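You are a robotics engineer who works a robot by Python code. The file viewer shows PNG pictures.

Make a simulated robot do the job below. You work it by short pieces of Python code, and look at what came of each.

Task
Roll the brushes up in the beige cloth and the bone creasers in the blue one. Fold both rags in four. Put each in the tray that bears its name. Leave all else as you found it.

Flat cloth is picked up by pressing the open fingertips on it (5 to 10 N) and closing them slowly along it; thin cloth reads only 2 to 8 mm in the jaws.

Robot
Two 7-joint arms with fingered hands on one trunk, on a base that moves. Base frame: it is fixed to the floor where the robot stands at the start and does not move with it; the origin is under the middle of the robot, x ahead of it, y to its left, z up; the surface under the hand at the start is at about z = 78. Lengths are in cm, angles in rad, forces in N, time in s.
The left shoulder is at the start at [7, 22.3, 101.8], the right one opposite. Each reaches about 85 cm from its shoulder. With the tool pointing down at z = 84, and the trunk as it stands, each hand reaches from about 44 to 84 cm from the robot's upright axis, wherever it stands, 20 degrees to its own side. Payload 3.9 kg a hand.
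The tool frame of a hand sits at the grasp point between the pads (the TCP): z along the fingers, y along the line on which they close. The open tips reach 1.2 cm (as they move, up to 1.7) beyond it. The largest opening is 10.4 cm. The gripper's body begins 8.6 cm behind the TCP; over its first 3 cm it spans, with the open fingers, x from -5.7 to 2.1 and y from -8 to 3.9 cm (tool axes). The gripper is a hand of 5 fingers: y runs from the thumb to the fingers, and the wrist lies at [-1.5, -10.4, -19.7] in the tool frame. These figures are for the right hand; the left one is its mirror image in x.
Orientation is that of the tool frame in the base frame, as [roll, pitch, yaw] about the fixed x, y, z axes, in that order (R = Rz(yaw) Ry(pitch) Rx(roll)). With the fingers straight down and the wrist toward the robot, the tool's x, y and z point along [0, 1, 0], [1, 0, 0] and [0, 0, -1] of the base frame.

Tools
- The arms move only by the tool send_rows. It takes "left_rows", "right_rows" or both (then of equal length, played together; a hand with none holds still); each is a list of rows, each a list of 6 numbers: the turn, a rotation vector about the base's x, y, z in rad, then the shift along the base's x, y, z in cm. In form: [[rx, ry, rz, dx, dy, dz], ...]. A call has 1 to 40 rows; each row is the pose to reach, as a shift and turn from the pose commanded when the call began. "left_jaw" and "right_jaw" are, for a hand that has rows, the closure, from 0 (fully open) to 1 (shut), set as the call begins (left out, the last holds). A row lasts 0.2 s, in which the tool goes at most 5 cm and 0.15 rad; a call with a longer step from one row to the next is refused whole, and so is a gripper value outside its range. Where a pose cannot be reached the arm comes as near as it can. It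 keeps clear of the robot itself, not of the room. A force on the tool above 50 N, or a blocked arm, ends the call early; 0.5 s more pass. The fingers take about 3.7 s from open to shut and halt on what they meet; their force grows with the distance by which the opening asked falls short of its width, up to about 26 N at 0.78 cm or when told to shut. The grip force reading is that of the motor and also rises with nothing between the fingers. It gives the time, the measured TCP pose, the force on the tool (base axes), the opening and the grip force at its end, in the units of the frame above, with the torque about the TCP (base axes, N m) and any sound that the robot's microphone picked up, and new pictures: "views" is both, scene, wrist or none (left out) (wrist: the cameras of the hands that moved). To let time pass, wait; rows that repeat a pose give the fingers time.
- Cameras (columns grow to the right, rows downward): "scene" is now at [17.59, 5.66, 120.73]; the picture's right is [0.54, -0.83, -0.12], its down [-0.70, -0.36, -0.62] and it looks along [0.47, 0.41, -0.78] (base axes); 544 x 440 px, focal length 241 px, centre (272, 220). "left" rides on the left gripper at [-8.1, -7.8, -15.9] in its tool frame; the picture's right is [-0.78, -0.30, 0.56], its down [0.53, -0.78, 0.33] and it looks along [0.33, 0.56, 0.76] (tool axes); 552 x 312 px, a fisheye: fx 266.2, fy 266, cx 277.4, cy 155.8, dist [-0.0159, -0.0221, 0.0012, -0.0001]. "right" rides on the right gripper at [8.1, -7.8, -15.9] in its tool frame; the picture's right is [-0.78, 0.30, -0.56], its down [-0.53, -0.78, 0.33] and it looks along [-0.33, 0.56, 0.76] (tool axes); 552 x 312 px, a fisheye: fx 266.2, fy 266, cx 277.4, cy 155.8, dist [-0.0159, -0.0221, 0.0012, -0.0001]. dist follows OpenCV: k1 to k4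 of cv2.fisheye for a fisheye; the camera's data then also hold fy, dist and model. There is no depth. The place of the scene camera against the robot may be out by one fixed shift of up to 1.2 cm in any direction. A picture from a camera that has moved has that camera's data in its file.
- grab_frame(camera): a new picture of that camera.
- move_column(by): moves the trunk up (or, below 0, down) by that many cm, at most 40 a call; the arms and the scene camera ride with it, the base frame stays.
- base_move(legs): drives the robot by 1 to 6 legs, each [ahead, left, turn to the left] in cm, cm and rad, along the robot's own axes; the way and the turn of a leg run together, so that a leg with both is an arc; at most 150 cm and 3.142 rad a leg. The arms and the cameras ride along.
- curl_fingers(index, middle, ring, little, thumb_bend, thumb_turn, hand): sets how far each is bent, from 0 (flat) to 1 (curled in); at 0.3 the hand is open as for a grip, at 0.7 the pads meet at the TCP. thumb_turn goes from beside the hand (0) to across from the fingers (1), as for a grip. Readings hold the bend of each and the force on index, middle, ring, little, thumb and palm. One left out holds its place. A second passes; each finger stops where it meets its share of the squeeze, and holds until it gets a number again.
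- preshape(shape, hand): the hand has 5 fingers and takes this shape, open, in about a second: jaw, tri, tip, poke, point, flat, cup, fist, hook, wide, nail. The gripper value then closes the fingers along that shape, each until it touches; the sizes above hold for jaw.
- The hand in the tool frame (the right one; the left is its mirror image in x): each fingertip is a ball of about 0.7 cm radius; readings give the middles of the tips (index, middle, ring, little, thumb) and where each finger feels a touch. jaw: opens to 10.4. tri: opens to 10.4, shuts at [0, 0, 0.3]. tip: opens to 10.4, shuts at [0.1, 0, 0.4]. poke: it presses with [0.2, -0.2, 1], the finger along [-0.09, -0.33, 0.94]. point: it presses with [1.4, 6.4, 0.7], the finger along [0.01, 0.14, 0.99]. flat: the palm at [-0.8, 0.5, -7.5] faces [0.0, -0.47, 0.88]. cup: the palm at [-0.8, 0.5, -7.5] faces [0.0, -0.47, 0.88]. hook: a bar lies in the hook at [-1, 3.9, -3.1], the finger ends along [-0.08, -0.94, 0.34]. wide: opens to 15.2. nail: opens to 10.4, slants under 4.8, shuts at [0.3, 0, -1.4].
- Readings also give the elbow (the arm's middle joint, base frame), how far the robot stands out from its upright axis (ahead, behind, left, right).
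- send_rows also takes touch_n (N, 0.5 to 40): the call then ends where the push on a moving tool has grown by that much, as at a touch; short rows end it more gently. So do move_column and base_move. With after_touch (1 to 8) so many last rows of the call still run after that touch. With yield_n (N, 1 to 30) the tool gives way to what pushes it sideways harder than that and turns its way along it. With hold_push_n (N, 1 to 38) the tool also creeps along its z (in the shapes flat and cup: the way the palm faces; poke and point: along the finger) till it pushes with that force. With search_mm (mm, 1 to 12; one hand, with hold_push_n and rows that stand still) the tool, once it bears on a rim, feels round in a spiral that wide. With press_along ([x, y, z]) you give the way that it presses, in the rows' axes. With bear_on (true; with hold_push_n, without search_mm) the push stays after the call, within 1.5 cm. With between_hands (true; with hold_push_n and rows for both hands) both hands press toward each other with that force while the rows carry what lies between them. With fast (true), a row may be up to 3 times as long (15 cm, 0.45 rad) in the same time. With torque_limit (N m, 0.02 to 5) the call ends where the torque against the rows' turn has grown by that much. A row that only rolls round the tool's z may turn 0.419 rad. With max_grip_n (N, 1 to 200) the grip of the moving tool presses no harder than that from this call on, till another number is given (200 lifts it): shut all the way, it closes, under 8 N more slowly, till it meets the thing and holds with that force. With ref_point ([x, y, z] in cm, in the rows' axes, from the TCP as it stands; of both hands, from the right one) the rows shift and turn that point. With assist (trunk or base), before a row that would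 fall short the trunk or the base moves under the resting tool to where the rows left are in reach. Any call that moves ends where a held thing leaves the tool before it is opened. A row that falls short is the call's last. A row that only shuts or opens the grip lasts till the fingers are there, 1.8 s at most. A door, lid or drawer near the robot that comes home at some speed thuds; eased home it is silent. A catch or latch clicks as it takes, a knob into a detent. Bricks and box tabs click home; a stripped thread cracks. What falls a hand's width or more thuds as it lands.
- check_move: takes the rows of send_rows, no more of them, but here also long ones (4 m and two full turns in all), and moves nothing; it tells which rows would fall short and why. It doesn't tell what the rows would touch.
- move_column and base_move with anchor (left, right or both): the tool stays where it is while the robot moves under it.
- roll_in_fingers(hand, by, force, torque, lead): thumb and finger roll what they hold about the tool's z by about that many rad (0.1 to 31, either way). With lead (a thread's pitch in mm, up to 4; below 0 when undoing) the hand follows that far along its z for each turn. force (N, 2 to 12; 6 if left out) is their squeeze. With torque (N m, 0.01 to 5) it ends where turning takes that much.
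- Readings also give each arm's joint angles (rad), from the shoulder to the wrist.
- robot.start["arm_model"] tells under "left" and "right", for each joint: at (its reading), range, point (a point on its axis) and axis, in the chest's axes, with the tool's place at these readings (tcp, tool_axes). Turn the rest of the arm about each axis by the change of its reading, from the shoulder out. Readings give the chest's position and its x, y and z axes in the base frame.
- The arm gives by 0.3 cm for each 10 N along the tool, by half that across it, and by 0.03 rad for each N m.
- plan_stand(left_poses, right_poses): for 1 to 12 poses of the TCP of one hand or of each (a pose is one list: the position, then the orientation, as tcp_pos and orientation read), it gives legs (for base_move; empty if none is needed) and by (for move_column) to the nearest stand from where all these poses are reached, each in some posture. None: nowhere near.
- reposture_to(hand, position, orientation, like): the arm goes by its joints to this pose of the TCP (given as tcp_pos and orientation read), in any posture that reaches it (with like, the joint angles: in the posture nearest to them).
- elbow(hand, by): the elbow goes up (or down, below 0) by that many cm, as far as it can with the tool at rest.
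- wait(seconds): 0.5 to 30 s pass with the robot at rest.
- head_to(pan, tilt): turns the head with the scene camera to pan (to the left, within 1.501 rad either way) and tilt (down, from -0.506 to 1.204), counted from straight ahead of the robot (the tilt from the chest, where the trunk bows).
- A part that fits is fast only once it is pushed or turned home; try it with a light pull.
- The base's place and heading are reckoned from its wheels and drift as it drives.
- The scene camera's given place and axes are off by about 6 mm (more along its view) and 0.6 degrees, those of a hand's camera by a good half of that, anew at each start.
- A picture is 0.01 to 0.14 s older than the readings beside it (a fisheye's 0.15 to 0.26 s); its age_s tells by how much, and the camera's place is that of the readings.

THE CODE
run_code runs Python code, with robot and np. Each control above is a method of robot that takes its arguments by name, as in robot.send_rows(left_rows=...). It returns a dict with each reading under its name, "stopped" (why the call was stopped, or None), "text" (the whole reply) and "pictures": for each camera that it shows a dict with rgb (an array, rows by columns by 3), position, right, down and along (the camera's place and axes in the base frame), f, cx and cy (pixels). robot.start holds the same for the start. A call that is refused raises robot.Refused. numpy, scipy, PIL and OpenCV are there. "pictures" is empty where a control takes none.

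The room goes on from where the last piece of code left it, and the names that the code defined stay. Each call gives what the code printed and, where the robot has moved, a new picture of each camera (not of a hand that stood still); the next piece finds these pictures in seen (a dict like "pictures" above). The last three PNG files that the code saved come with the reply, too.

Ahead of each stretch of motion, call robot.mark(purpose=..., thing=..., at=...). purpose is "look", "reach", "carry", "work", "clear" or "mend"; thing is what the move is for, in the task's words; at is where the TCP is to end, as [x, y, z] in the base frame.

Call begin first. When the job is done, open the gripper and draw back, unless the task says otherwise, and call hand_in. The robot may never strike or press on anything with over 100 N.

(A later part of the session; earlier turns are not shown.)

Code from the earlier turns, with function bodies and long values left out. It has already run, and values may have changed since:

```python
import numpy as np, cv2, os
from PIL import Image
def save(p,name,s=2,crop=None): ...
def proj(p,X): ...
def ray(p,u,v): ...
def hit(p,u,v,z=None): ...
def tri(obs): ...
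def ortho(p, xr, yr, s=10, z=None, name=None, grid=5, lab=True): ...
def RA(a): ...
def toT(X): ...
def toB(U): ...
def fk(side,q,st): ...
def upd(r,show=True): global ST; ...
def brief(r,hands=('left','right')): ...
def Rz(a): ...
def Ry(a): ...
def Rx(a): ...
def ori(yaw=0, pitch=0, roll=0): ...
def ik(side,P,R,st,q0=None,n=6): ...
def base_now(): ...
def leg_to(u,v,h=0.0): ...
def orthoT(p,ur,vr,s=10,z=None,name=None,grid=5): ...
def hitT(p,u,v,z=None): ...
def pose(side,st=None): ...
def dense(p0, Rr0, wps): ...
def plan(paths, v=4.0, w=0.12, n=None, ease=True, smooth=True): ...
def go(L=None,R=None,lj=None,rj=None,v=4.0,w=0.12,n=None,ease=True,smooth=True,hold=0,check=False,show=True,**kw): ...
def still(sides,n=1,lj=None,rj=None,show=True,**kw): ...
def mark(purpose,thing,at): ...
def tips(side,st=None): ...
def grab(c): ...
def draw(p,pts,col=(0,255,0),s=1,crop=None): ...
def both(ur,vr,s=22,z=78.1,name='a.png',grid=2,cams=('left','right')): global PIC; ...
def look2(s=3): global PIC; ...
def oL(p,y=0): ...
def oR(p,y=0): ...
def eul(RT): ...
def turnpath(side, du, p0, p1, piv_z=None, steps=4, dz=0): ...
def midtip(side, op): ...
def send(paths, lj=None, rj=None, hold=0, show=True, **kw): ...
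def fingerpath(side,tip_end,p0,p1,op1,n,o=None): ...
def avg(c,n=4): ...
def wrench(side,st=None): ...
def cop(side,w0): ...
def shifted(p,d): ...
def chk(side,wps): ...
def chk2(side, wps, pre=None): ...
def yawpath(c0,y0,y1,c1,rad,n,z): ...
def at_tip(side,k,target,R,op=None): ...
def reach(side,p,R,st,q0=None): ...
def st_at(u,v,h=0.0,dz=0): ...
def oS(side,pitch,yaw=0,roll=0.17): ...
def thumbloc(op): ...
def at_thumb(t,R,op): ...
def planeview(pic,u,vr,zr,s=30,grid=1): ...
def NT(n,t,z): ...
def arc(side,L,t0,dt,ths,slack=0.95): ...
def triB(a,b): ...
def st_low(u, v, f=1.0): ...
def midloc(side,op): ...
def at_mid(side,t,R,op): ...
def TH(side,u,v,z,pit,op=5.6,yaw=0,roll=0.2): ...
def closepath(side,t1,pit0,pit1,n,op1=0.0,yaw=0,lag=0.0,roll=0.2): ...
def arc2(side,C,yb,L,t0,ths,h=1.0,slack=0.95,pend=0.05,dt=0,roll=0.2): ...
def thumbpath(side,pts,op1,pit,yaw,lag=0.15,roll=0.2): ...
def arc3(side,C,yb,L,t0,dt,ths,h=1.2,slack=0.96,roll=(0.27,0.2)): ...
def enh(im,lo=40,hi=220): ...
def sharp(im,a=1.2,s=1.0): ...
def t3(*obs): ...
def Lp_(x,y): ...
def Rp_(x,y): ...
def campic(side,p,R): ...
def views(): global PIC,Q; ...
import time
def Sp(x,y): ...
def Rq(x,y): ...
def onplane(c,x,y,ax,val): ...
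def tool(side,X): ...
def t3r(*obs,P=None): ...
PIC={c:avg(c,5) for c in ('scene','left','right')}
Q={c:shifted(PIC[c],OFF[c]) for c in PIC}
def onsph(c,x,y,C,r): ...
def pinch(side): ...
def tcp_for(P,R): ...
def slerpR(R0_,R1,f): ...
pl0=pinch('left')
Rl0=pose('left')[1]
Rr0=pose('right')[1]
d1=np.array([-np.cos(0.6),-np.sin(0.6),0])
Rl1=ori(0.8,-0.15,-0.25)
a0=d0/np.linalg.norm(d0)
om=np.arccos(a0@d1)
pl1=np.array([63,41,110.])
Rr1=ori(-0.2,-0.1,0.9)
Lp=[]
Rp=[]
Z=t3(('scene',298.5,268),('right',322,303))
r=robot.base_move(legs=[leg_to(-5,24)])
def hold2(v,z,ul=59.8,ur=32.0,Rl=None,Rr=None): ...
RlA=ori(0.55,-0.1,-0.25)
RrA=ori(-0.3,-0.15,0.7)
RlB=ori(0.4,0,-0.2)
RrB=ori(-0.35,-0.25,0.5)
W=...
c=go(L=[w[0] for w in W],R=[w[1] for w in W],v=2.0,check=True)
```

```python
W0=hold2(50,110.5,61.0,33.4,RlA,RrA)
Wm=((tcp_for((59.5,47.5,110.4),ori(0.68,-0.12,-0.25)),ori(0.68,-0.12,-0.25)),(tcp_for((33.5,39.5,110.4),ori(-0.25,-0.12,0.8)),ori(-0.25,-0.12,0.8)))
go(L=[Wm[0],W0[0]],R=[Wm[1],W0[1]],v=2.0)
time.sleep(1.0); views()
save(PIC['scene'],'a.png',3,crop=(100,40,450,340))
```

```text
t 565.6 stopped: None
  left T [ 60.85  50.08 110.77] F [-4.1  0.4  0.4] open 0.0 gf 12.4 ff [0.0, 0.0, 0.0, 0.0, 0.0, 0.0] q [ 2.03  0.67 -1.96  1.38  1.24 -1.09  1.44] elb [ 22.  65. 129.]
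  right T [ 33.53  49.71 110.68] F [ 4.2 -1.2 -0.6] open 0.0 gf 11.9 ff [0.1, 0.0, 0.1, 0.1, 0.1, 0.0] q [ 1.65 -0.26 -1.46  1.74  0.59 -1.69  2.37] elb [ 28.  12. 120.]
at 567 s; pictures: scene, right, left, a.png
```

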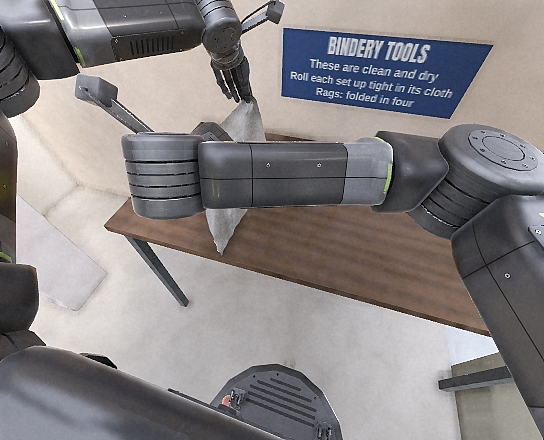

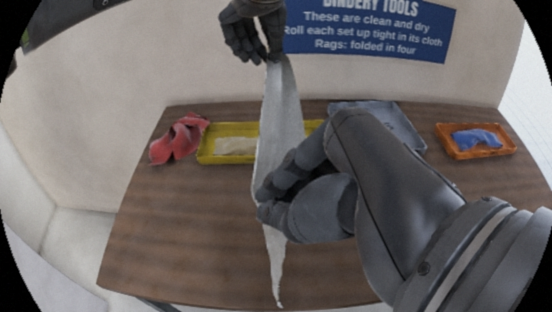

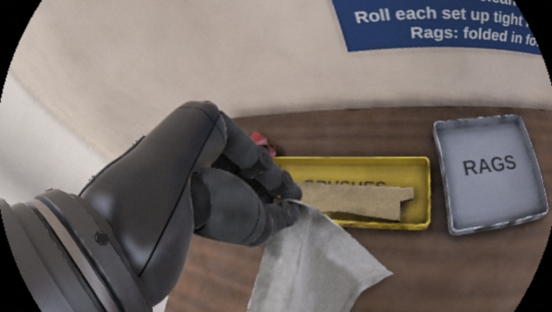

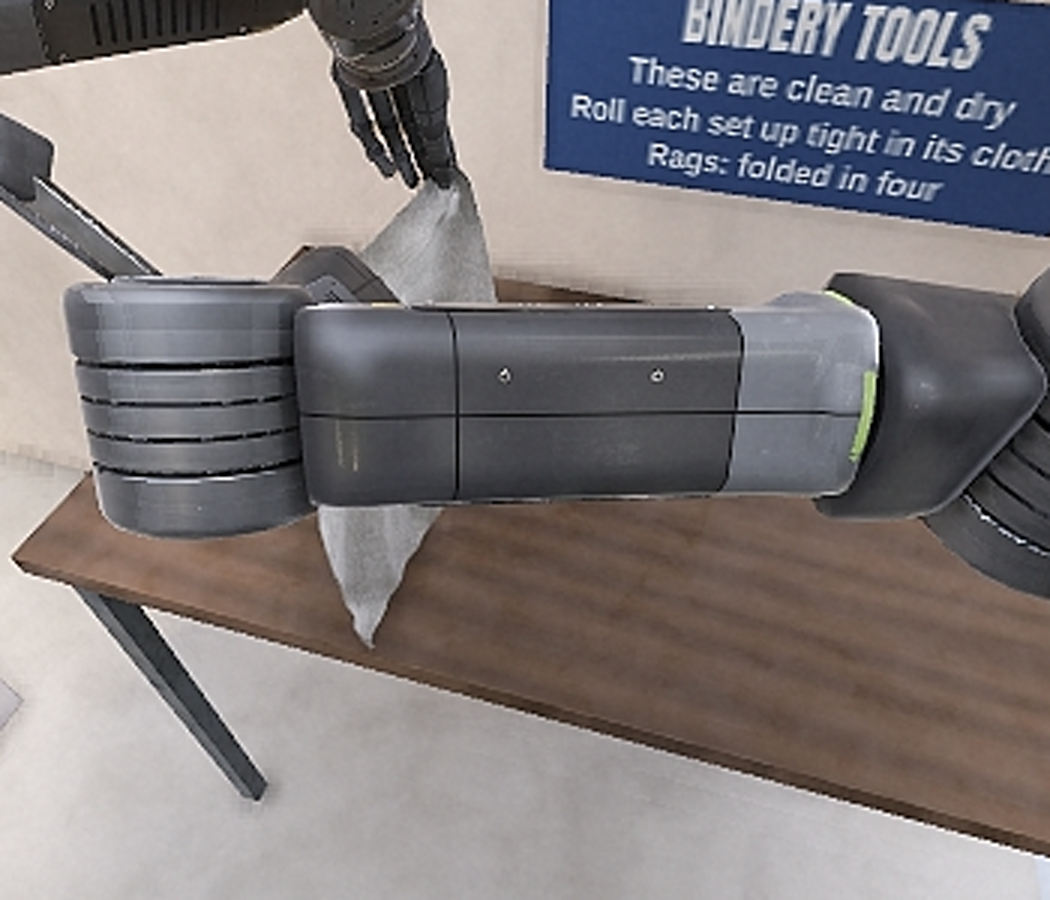

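```python
S=26.7
W=[hold2(48,109.7,33.4+S,33.4,RlA,RrA),hold2(43,107.8,33.0+S,33.0,RlA,RrA),hold2(37,104.5,32.5+S,32.5,RlA,RrA),hold2(28,98,32.0+S,32.0,RlB,RrB)]
go(L=[w[0] for w in W],R=[w[1] for w in W],v=[1.2,1.5,1.8,1.8])
views()
save(PIC['scene'],'a.png',3,crop=(100,40,450,340))
Image.fromarray(np.hstack([orthoT(Q[c],(26,68),(20,56),16,z=78.3,grid=2) for c in ('left','scene','right')])).save('c.png')
```

```text
t 572.3 stopped: None
  left T [58.78 28.05 98.45] F [-1.7  0.2  0.3] open 0.0 gf 11.7 ff [0.0, 0.0, 0.1, 0.0, 0.0, 0.0] q [ 1.81  0.24 -1.96  1.29  1.18 -1.08  1.7 ] elb [ 29.  52. 125.]
  right T [31.65 27.92 98.43] F [ 2.3 -0.8 -0.7] open 0.0 gf 12.2 ff [0.1, 0.0, 0.0, 0.0, 0.0, 0.0] q [ 1.61  0.21 -1.84  2.34  0.48 -1.83  2.57] elb [ 29.  -3. 118.]
at 572 s; pictures: scene, right, left, a.png, c.png
```

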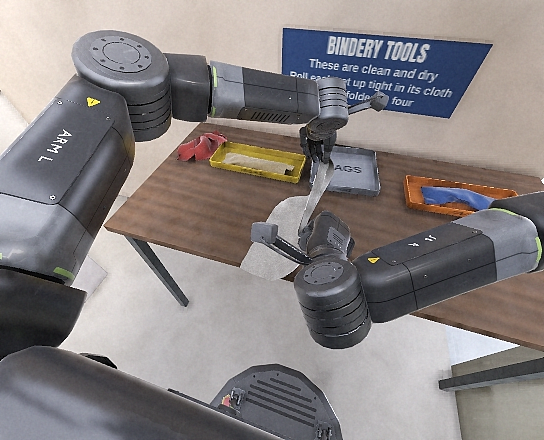

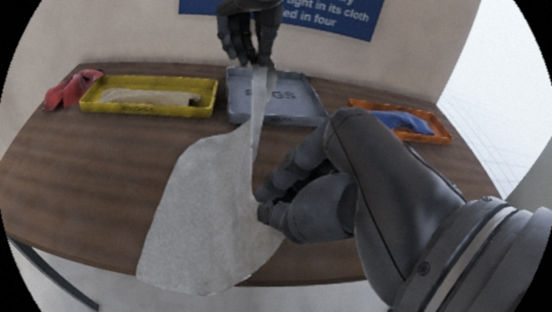

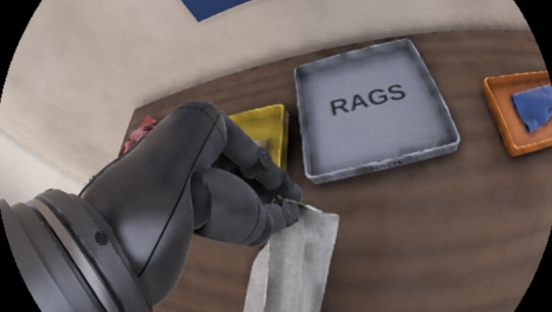

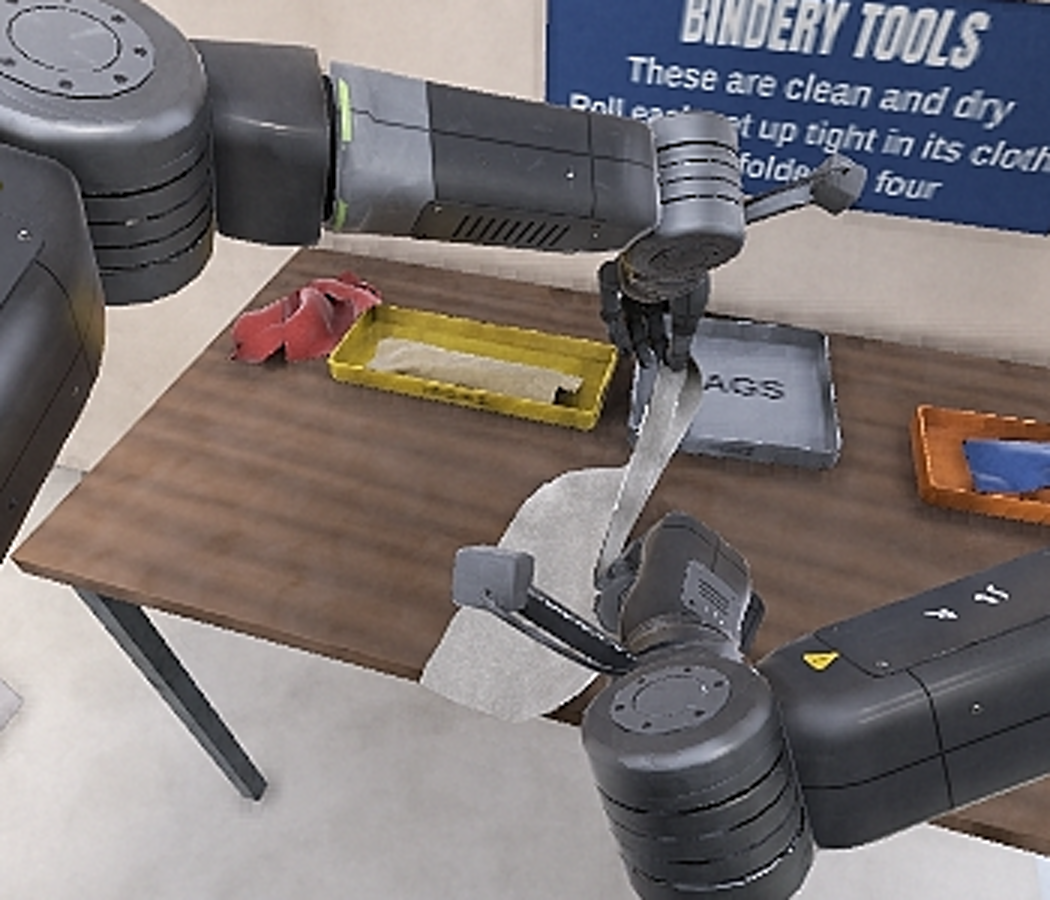

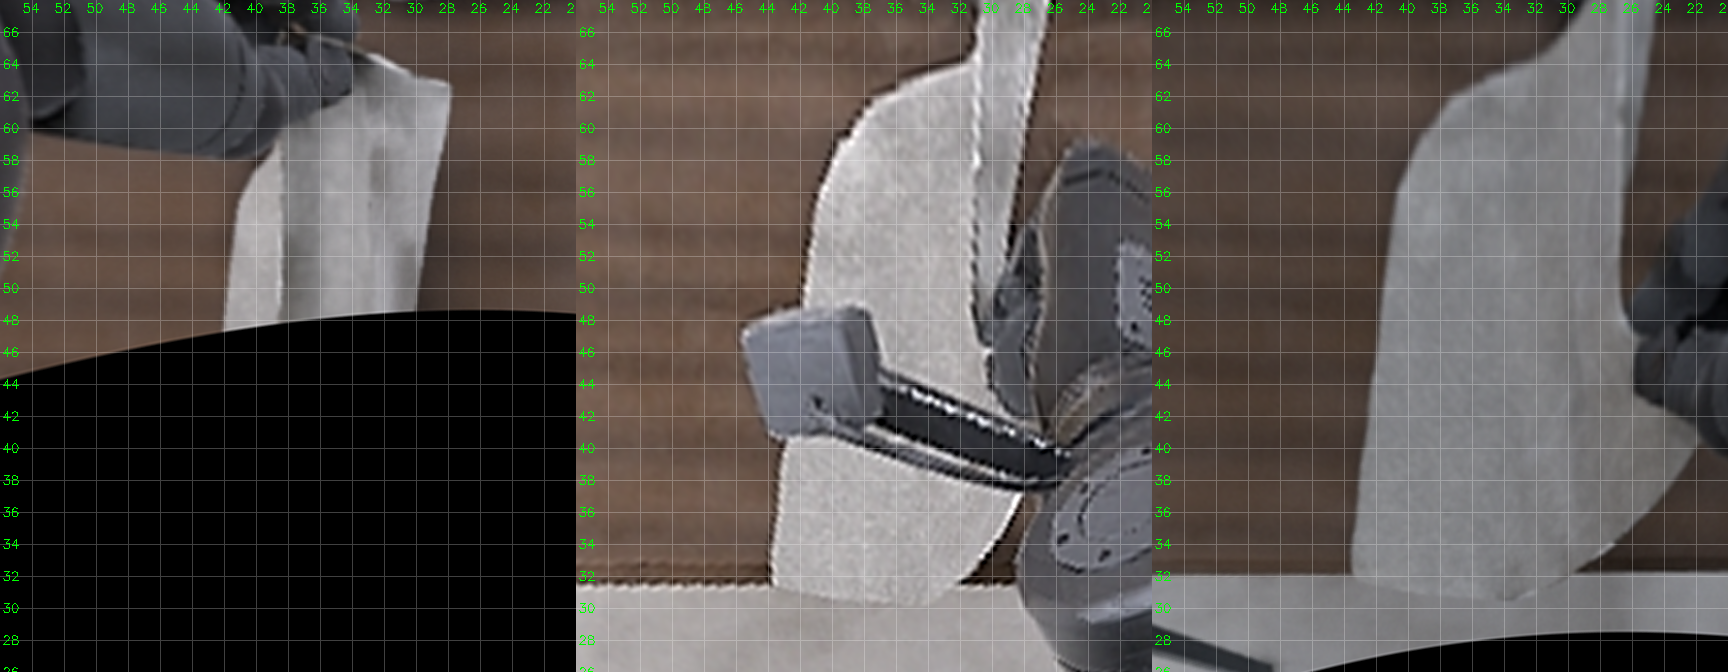

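```python
mark('mend','grey rag',(32,20,101.5))
W=[hold2(26.5,100.5,31.8+S,31.8,RlB,RrB),hold2(23.5,101.8,31.7+S,31.7,RlB,RrB)]
W=[((w[0][0]+[0,0,dz],w[0][1]),w[1]) for w,dz in zip(W,(0.4,0.8))]
go(L=[w[0] for w in W],R=[w[1] for w in W],v=1.2)
r=robot.base_move(legs=[leg_to(-5.2,19.5)]); upd(r,False); print(base_now(),pinch('left').round(1),pinch('right').round(1))
views()
save(enh(sharp(PIC['right']['rgb']),15,200),'a.png',4,crop=(100,40,350,312))
Image.fromarray(np.hstack([orthoT(Q[c],(26,68),(14,50),16,z=78.3,grid=2) for c in ('left','scene','right')])).save('c.png')
```

```text
t 574.3 stopped: None
  left T [ 58.38  23.48 102.86] F [-0.1  0.1  0.2] open 0.0 gf 12.3 ff [0.0, 0.1, 0.0, 0.1, 0.1, 0.0] q [ 1.86  0.13 -1.88  1.19  1.26 -1.19  1.64] elb [ 29.  48. 126.]
  right T [ 31.55  23.35 102.05] F [ 0.7 -0.5 -0.5] open 0.0 gf 11.2 ff [0.0, 0.0, 0.0, 0.1, 0.1, 0.1] q [ 1.69  0.37 -1.77  2.48  0.55 -1.82  2.52] elb [ 28.  -9. 121.]
(array([-5.1727468 , 19.78112207]), -0.007000000000000006) [ 58.4  19.  102.6] [ 31.7  19.1 101.7]
at 577 s; pictures: scene, right, left, a.png, c.png
```

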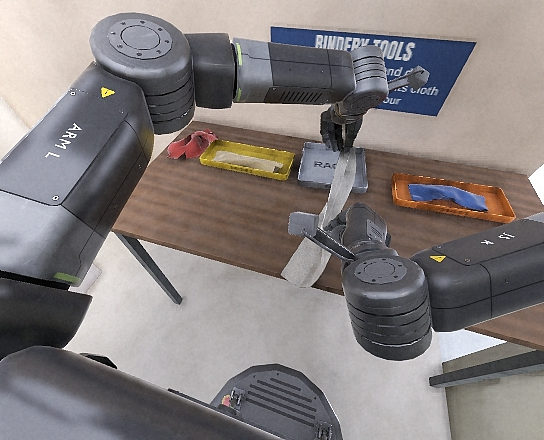

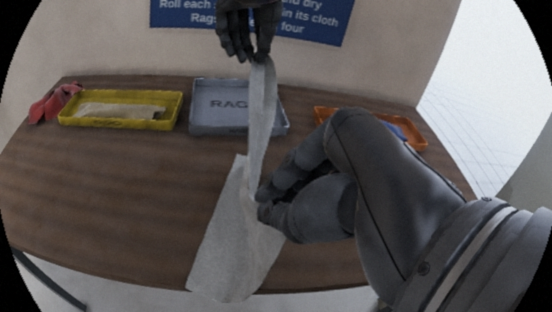

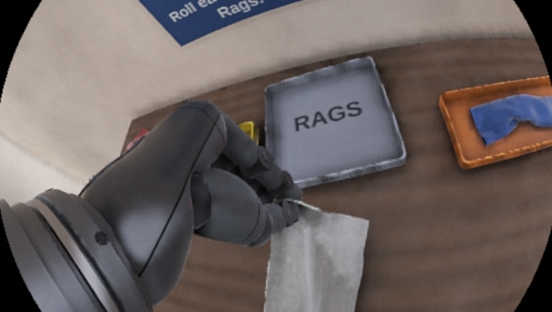

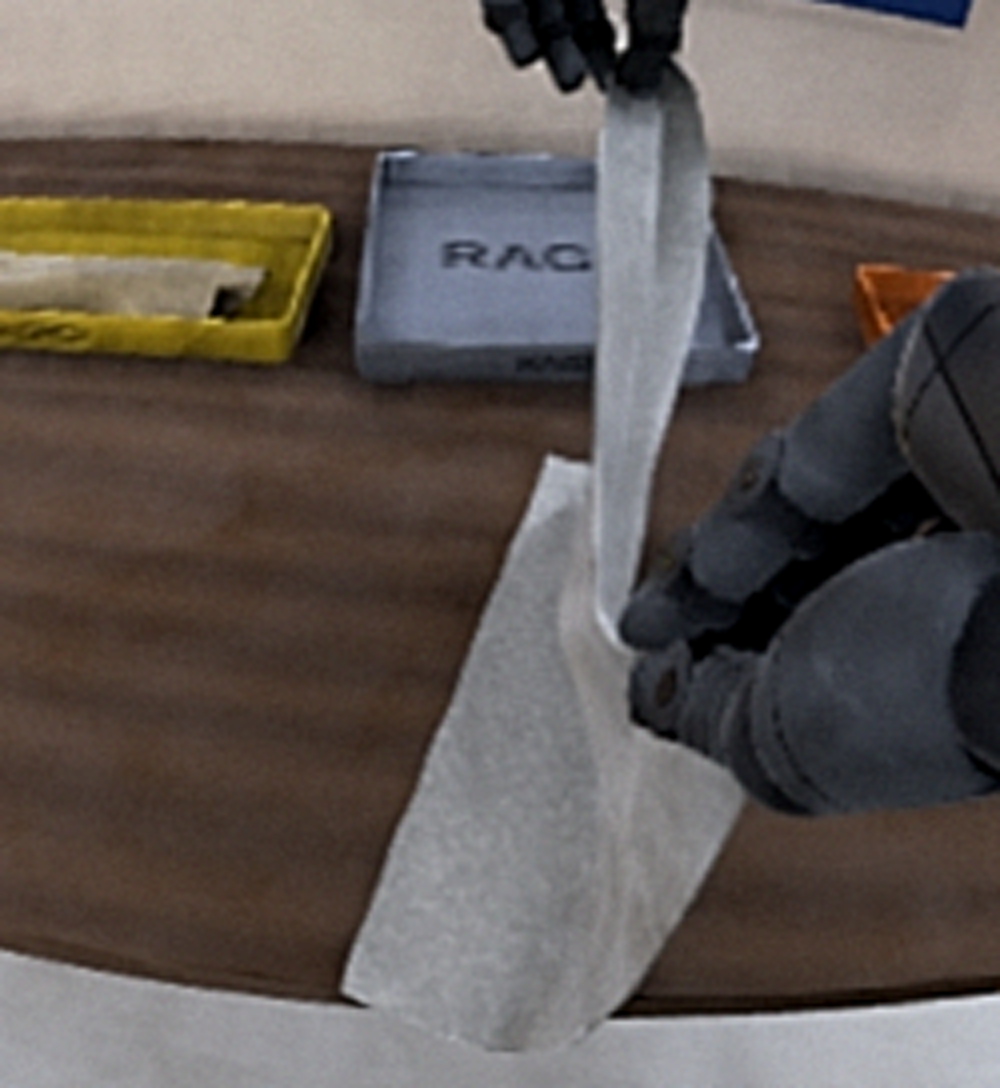

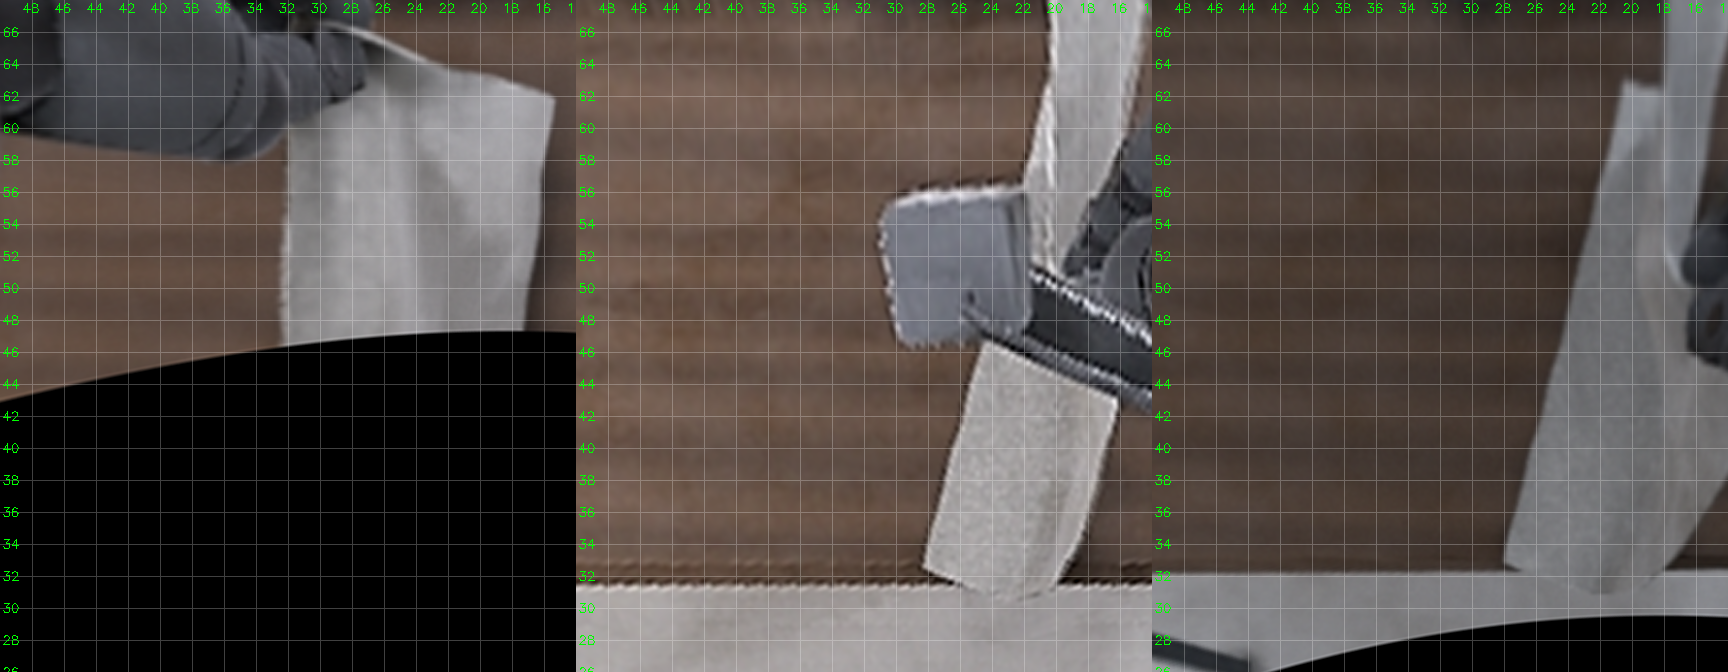

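```python
mark('work','grey rag',(31.7,2.5,90.5))
r=robot.base_move(legs=[leg_to(-5.2,10.5)],anchor='both'); upd(r,False); print(r['stopped'],base_now(),pinch('left').round(1),pinch('right').round(1))
RlC=ori(0.5,0,-0.25)
Lp=[(tcp_for((58.2,12,96.8),RlC),RlC),(tcp_for((58.2,3.5,90.2),RlC),RlC)]
Rp=[(tcp_for((31.6,10,96.6),RrB),RrB),(tcp_for((31.5,1.5,90.5),RrB),RrB)]
c=go(L=Lp,R=Rp,v=1.8,check=True)
if 'every row' in c['text']:
    go(L=Lp,R=Rp,v=1.8); views()
    save(enh(sharp(PIC['right']['rgb']),15,200),'a.png',4,crop=(30,40,350,312))
    Image.fromarray(np.hstack([orthoT(Q[c],(26,68),(-4,32),16,z=78.3,grid=2) for c in ('left','scene','right')])).save('c.png')
```

```text
None (array([-5.38664905, 10.80722962]), 0.0040000000000000036) [ 58.3  19.8 102.6] [ 31.6  19.8 101.7]
15 rows: every row is in reach
left fingertips at the last pose, as now bent (base frame): [[56.5, 16.0, 90.3], [55.2, 17.2, 89.9], [54.1, 18.4, 89.8], [53.0, 19.9, 90.8], [55.2, 15.9, 90.2]]
right fingertips at the last pose, as now bent (base frame): [[30.8, 8.9, 90.8], [30.7, 7.5, 90.0], [30.3, 5.8, 89.5], [30.1, 3.9, 89.8], [29.8, 8.3, 90.3]]
t 583.2 stopped: None
  left T [58.11  3.42 90.59] F [-0.1  0.2  0.2] open 0.0 gf 11.8 ff [0.0, 0.1, 0.0, 0.0, 0.0, 0.0] q [ 1.56 -0.09 -1.84  0.96  0.98 -1.17  1.85] elb [ 29.  28. 116.]
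  right T [31.35  1.13 90.78] F [ 0.9 -0.4  0. ] open 0.0 gf 12.1 ff [0.0, 0.0, 0.1, 0.1, 0.0, 0.0] q [ 1.42  0.73 -2.09  2.51 -0.03 -1.61  2.47] elb [ 22. -32. 113.]
at 583 s; pictures: scene, right, left, a.png, c.png
```

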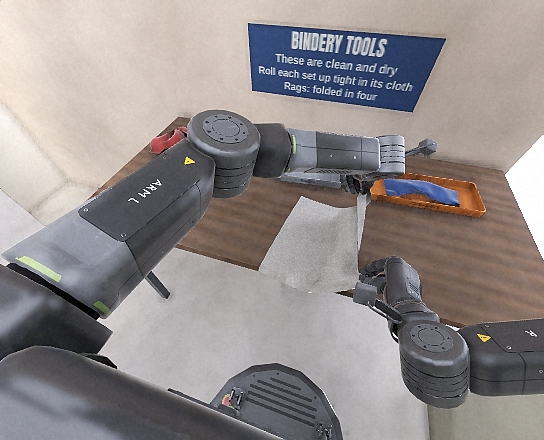

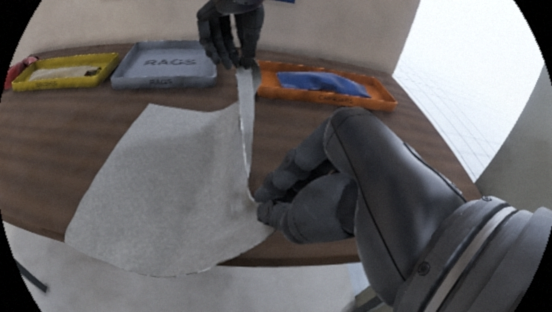

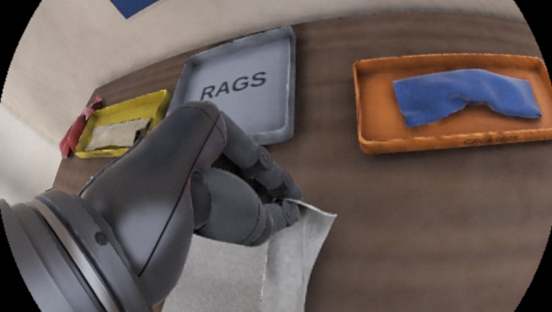

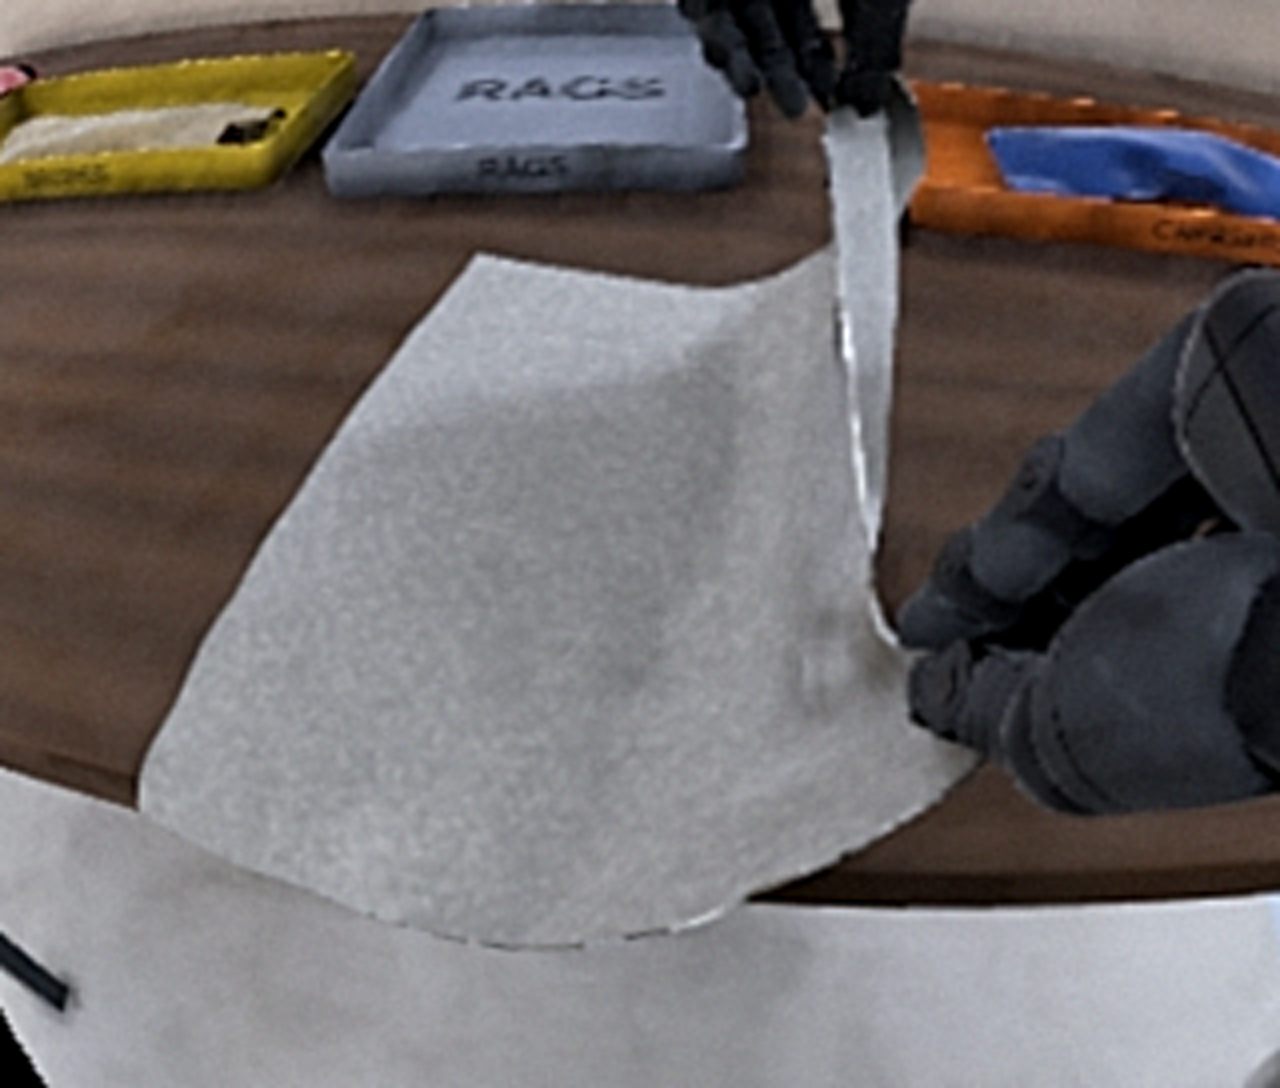

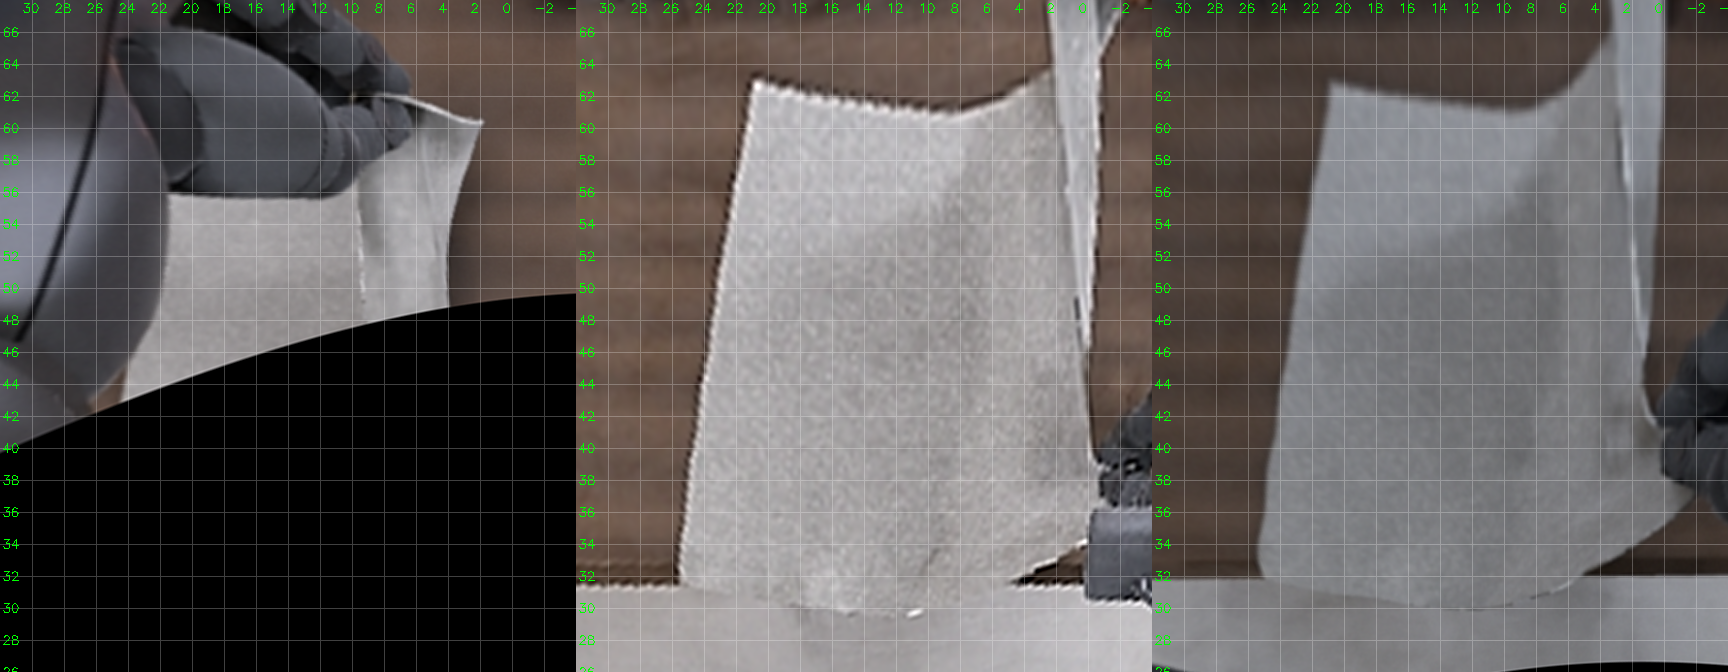

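```python
r=robot.base_move(legs=[leg_to(-7.6,7.0)]); upd(r,False); print(r['stopped'],base_now(),pinch('left').round(1),pinch('right').round(1)); brief(r)
views()
Image.fromarray(np.hstack([orthoT(Q[c],(24,66),(-8,28),18,z=78.3,grid=2) for c in ('scene','right')])).save('c.png')
```

```text
None (array([-7.56282589,  6.82607974]), -0.0050000000000000044) [55.9 -0.8 90.2] [29.2 -2.7 90.5]
t 584.8 stopped: None
  left T [55.87 -0.72 90.55] F [-0.2 -0.1  0. ] open 0.0 gf 11.6 ff [0.1, 0.0, 0.0, 0.0, 0.1, 0.0] q [ 1.56 -0.09 -1.84  0.95  0.98 -1.16  1.85] elb [ 27.  24. 116.]
  right T [29.08 -2.84 90.79] F [ 1.6 -0.8  0.2] open 0.0 gf 12.4 ff [0.0, 0.1, 0.0, 0.0, 0.0, 0.0] q [ 1.42  0.73 -2.09  2.51 -0.02 -1.61  2.47] elb [ 20. -36. 113.]
at 585 s; pictures: scene, right, left, c.png
```

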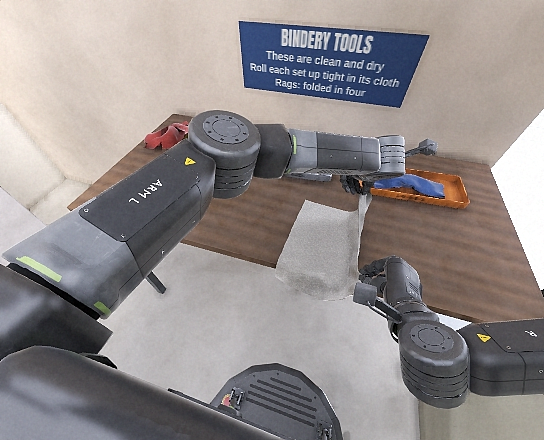

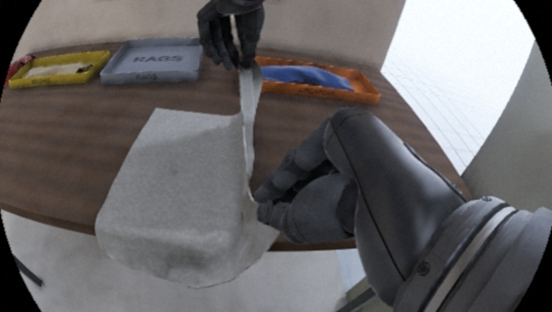

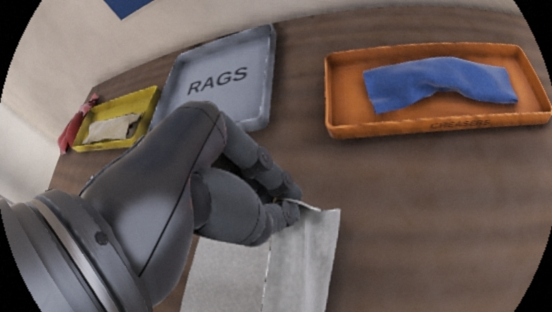

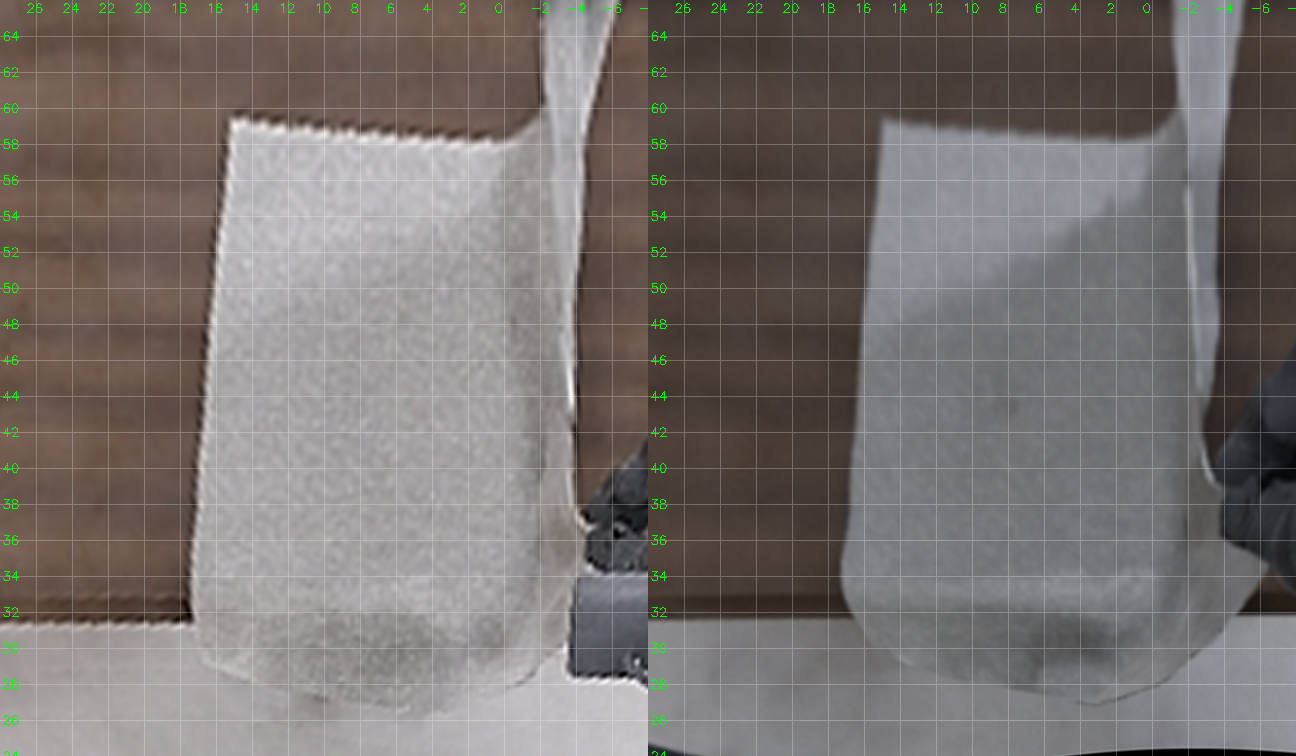

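```python
mark('work','grey rag',(32.3,15.5,81))
RlD=ori(0.55,0.15,-0.15); RrD=ori(-0.4,-0.35,0.35)
Lp=[(tcp_for((58.0,-0.5,90.6),RlC),RlC),(tcp_for((58.6,2.5,91.2),RlC),RlC),(tcp_for((58.8,7.0,89.2),RlD),RlD)]
Rp=[(tcp_for((31.3,-1.0,90.8),RrB),RrB),(tcp_for((32.0,3.5,91.4),RrB),RrB),(tcp_for((32.2,8.8,89.4),RrD),RrD)]
c=go(L=Lp,R=Rp,v=1.2,check=True)
if 'every row' in c['text']:
    go(L=Lp,R=Rp,v=1.2); views()
    save(PIC['scene'],'a.png',5,crop=(240,150,420,330))
    Image.fromarray(np.hstack([orthoT(Q[c],(24,66),(-6,26),18,z=78.3,grid=2) for c in ('left','scene','right')])).save('c.png')
```

```text
14 rows: every row is in reach
left fingertips at the last pose, as now bent (base frame): [[56.3, 19.8, 89.2], [54.9, 20.9, 89.0], [53.8, 22.1, 89.0], [52.8, 23.6, 90.1], [55.0, 19.6, 89.4]]
right fingertips at the last pose, as now bent (base frame): [[29.8, 16.4, 89.7], [29.7, 14.9, 89.1], [29.2, 13.2, 88.8], [28.7, 11.4, 89.4], [28.8, 15.8, 89.2]]
t 588.8 stopped: None
  left T [58.84  7.22 89.58] F [-0.1 -0.2  0.4] open 0.0 gf 12.5 ff [0.0, 0.1, 0.0, 0.0, 0.1, 0.1] q [ 1.45 -0.03 -1.54  0.73  0.98 -1.25  1.47] elb [ 27.  26. 113.]
  right T [32.09  8.87 89.72] F [ 0.7 -0.2  0. ] open 0.0 gf 11.8 ff [0.1, 0.0, 0.0, 0.1, 0.0, 0.0] q [ 1.37  0.18 -1.94  2.14  0.25 -1.93  2.43] elb [ 26. -19. 110.]
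at 589 s; pictures: scene, right, left, a.png, c.png
```

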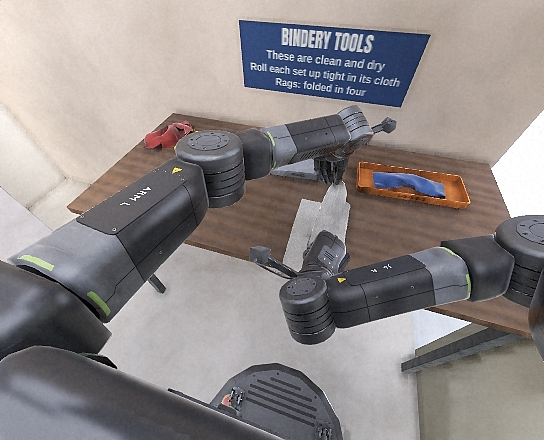

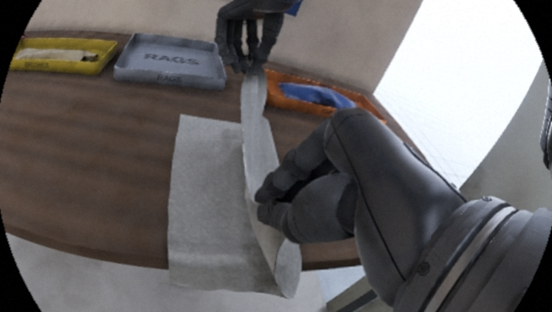

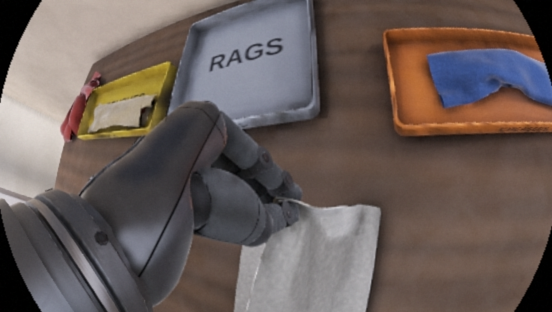

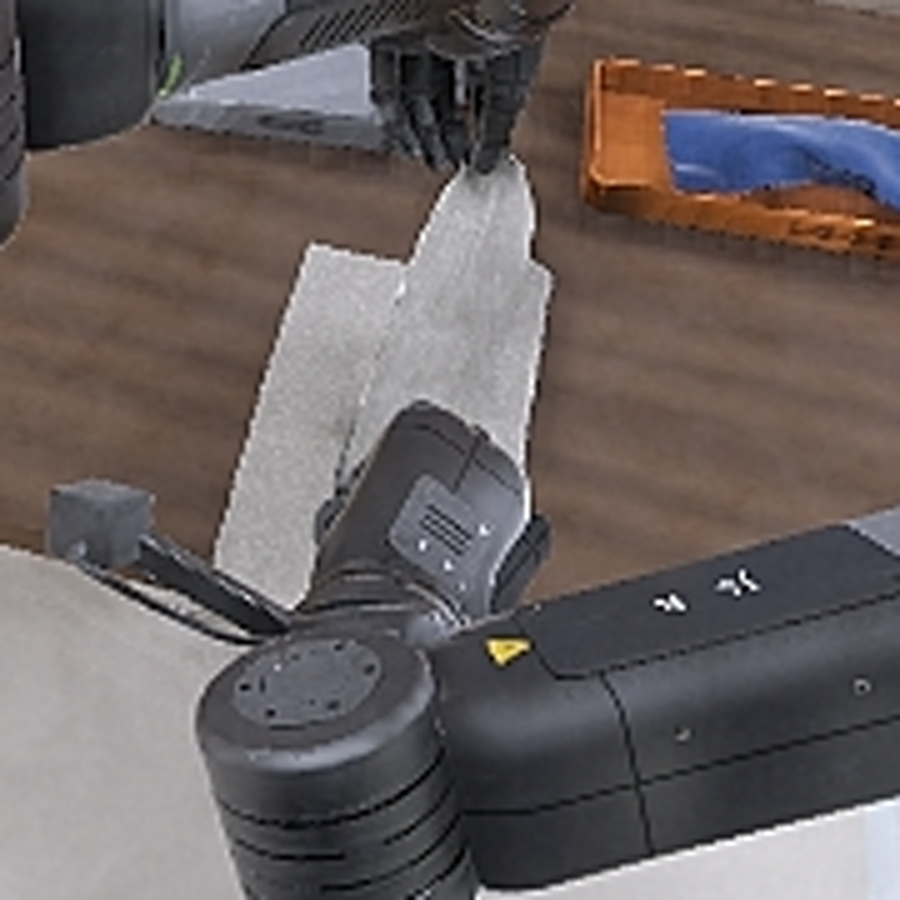

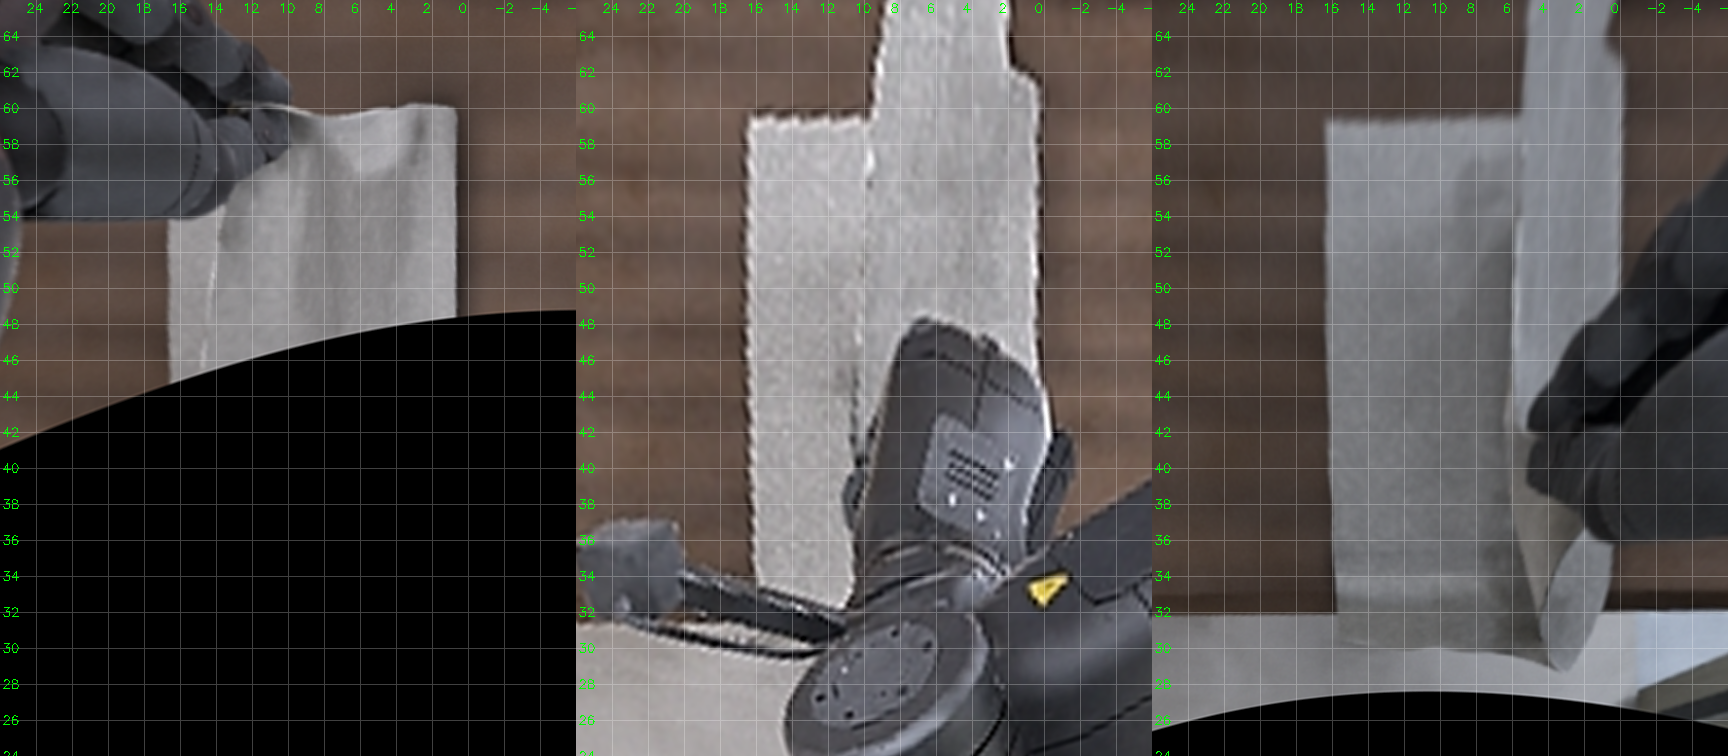

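```python
RlE=ori(0.6,0.3,-0.1); RrE=ori(-0.5,-0.45,0.2)
Lp=[(tcp_for((58.4,11.3,85.8),RlD),RlD),(tcp_for((58.1,14.0,82.3),RlE),RlE),(tcp_for((58.0,14.8,80.4),RlE),RlE)]
Rp=[(tcp_for((31.8,11.8,86.0),RrD),RrD),(tcp_for((31.4,13.8,82.4),RrE),RrE),(tcp_for((31.3,14.4,80.3),RrE),RrE)]
c=go(L=Lp,R=Rp,v=[1.4,1.2,0.8],check=True)
if 'every row' in c['text']:
    go(L=Lp,R=Rp,v=[1.4,1.2,0.8]); views()
    look2(2.5)
    Image.fromarray(np.hstack([orthoT(Q[c],(24,66),(-6,26),18,z=78.8,grid=2) for c in ('left','scene','right')])).save('c.png')
```

```text
13 rows: every row is in reach
left fingertips at the last pose, as now bent (base frame): [[53.8, 27.1, 80.3], [52.4, 28.2, 80.2], [51.2, 29.3, 80.3], [50.3, 30.9, 81.5], [52.5, 26.9, 80.7]]
right fingertips at the last pose, as now bent (base frame): [[27.7, 21.4, 80.5], [27.3, 19.9, 80.2], [26.6, 18.3, 80.1], [25.9, 16.8, 80.9], [26.7, 21.0, 80.0]]
t 592.6 stopped: None
  left T [58.05 14.79 80.72] F [ 0.3 -0.1  0.7] open 0.0 gf 12.7 ff [0.0, 0.1, 0.0, 0.0, 0.1, 0.1] q [ 1.33  0.04 -1.53  0.56  1.09 -1.14  1.28] elb [ 26.  29. 109.]
  right T [31.16 14.39 80.59] F [ 0.2 -0.4 -0.2] open 0.0 gf 12.7 ff [0.1, 0.1, 0.0, 0.0, 0.1, 0.0] q [ 1.2  -0.17 -2.08  1.66  0.31 -2.01  2.51] elb [ 24.  -8. 105.]
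at 593 s; pictures: scene, right, left, b.png, c.png
```

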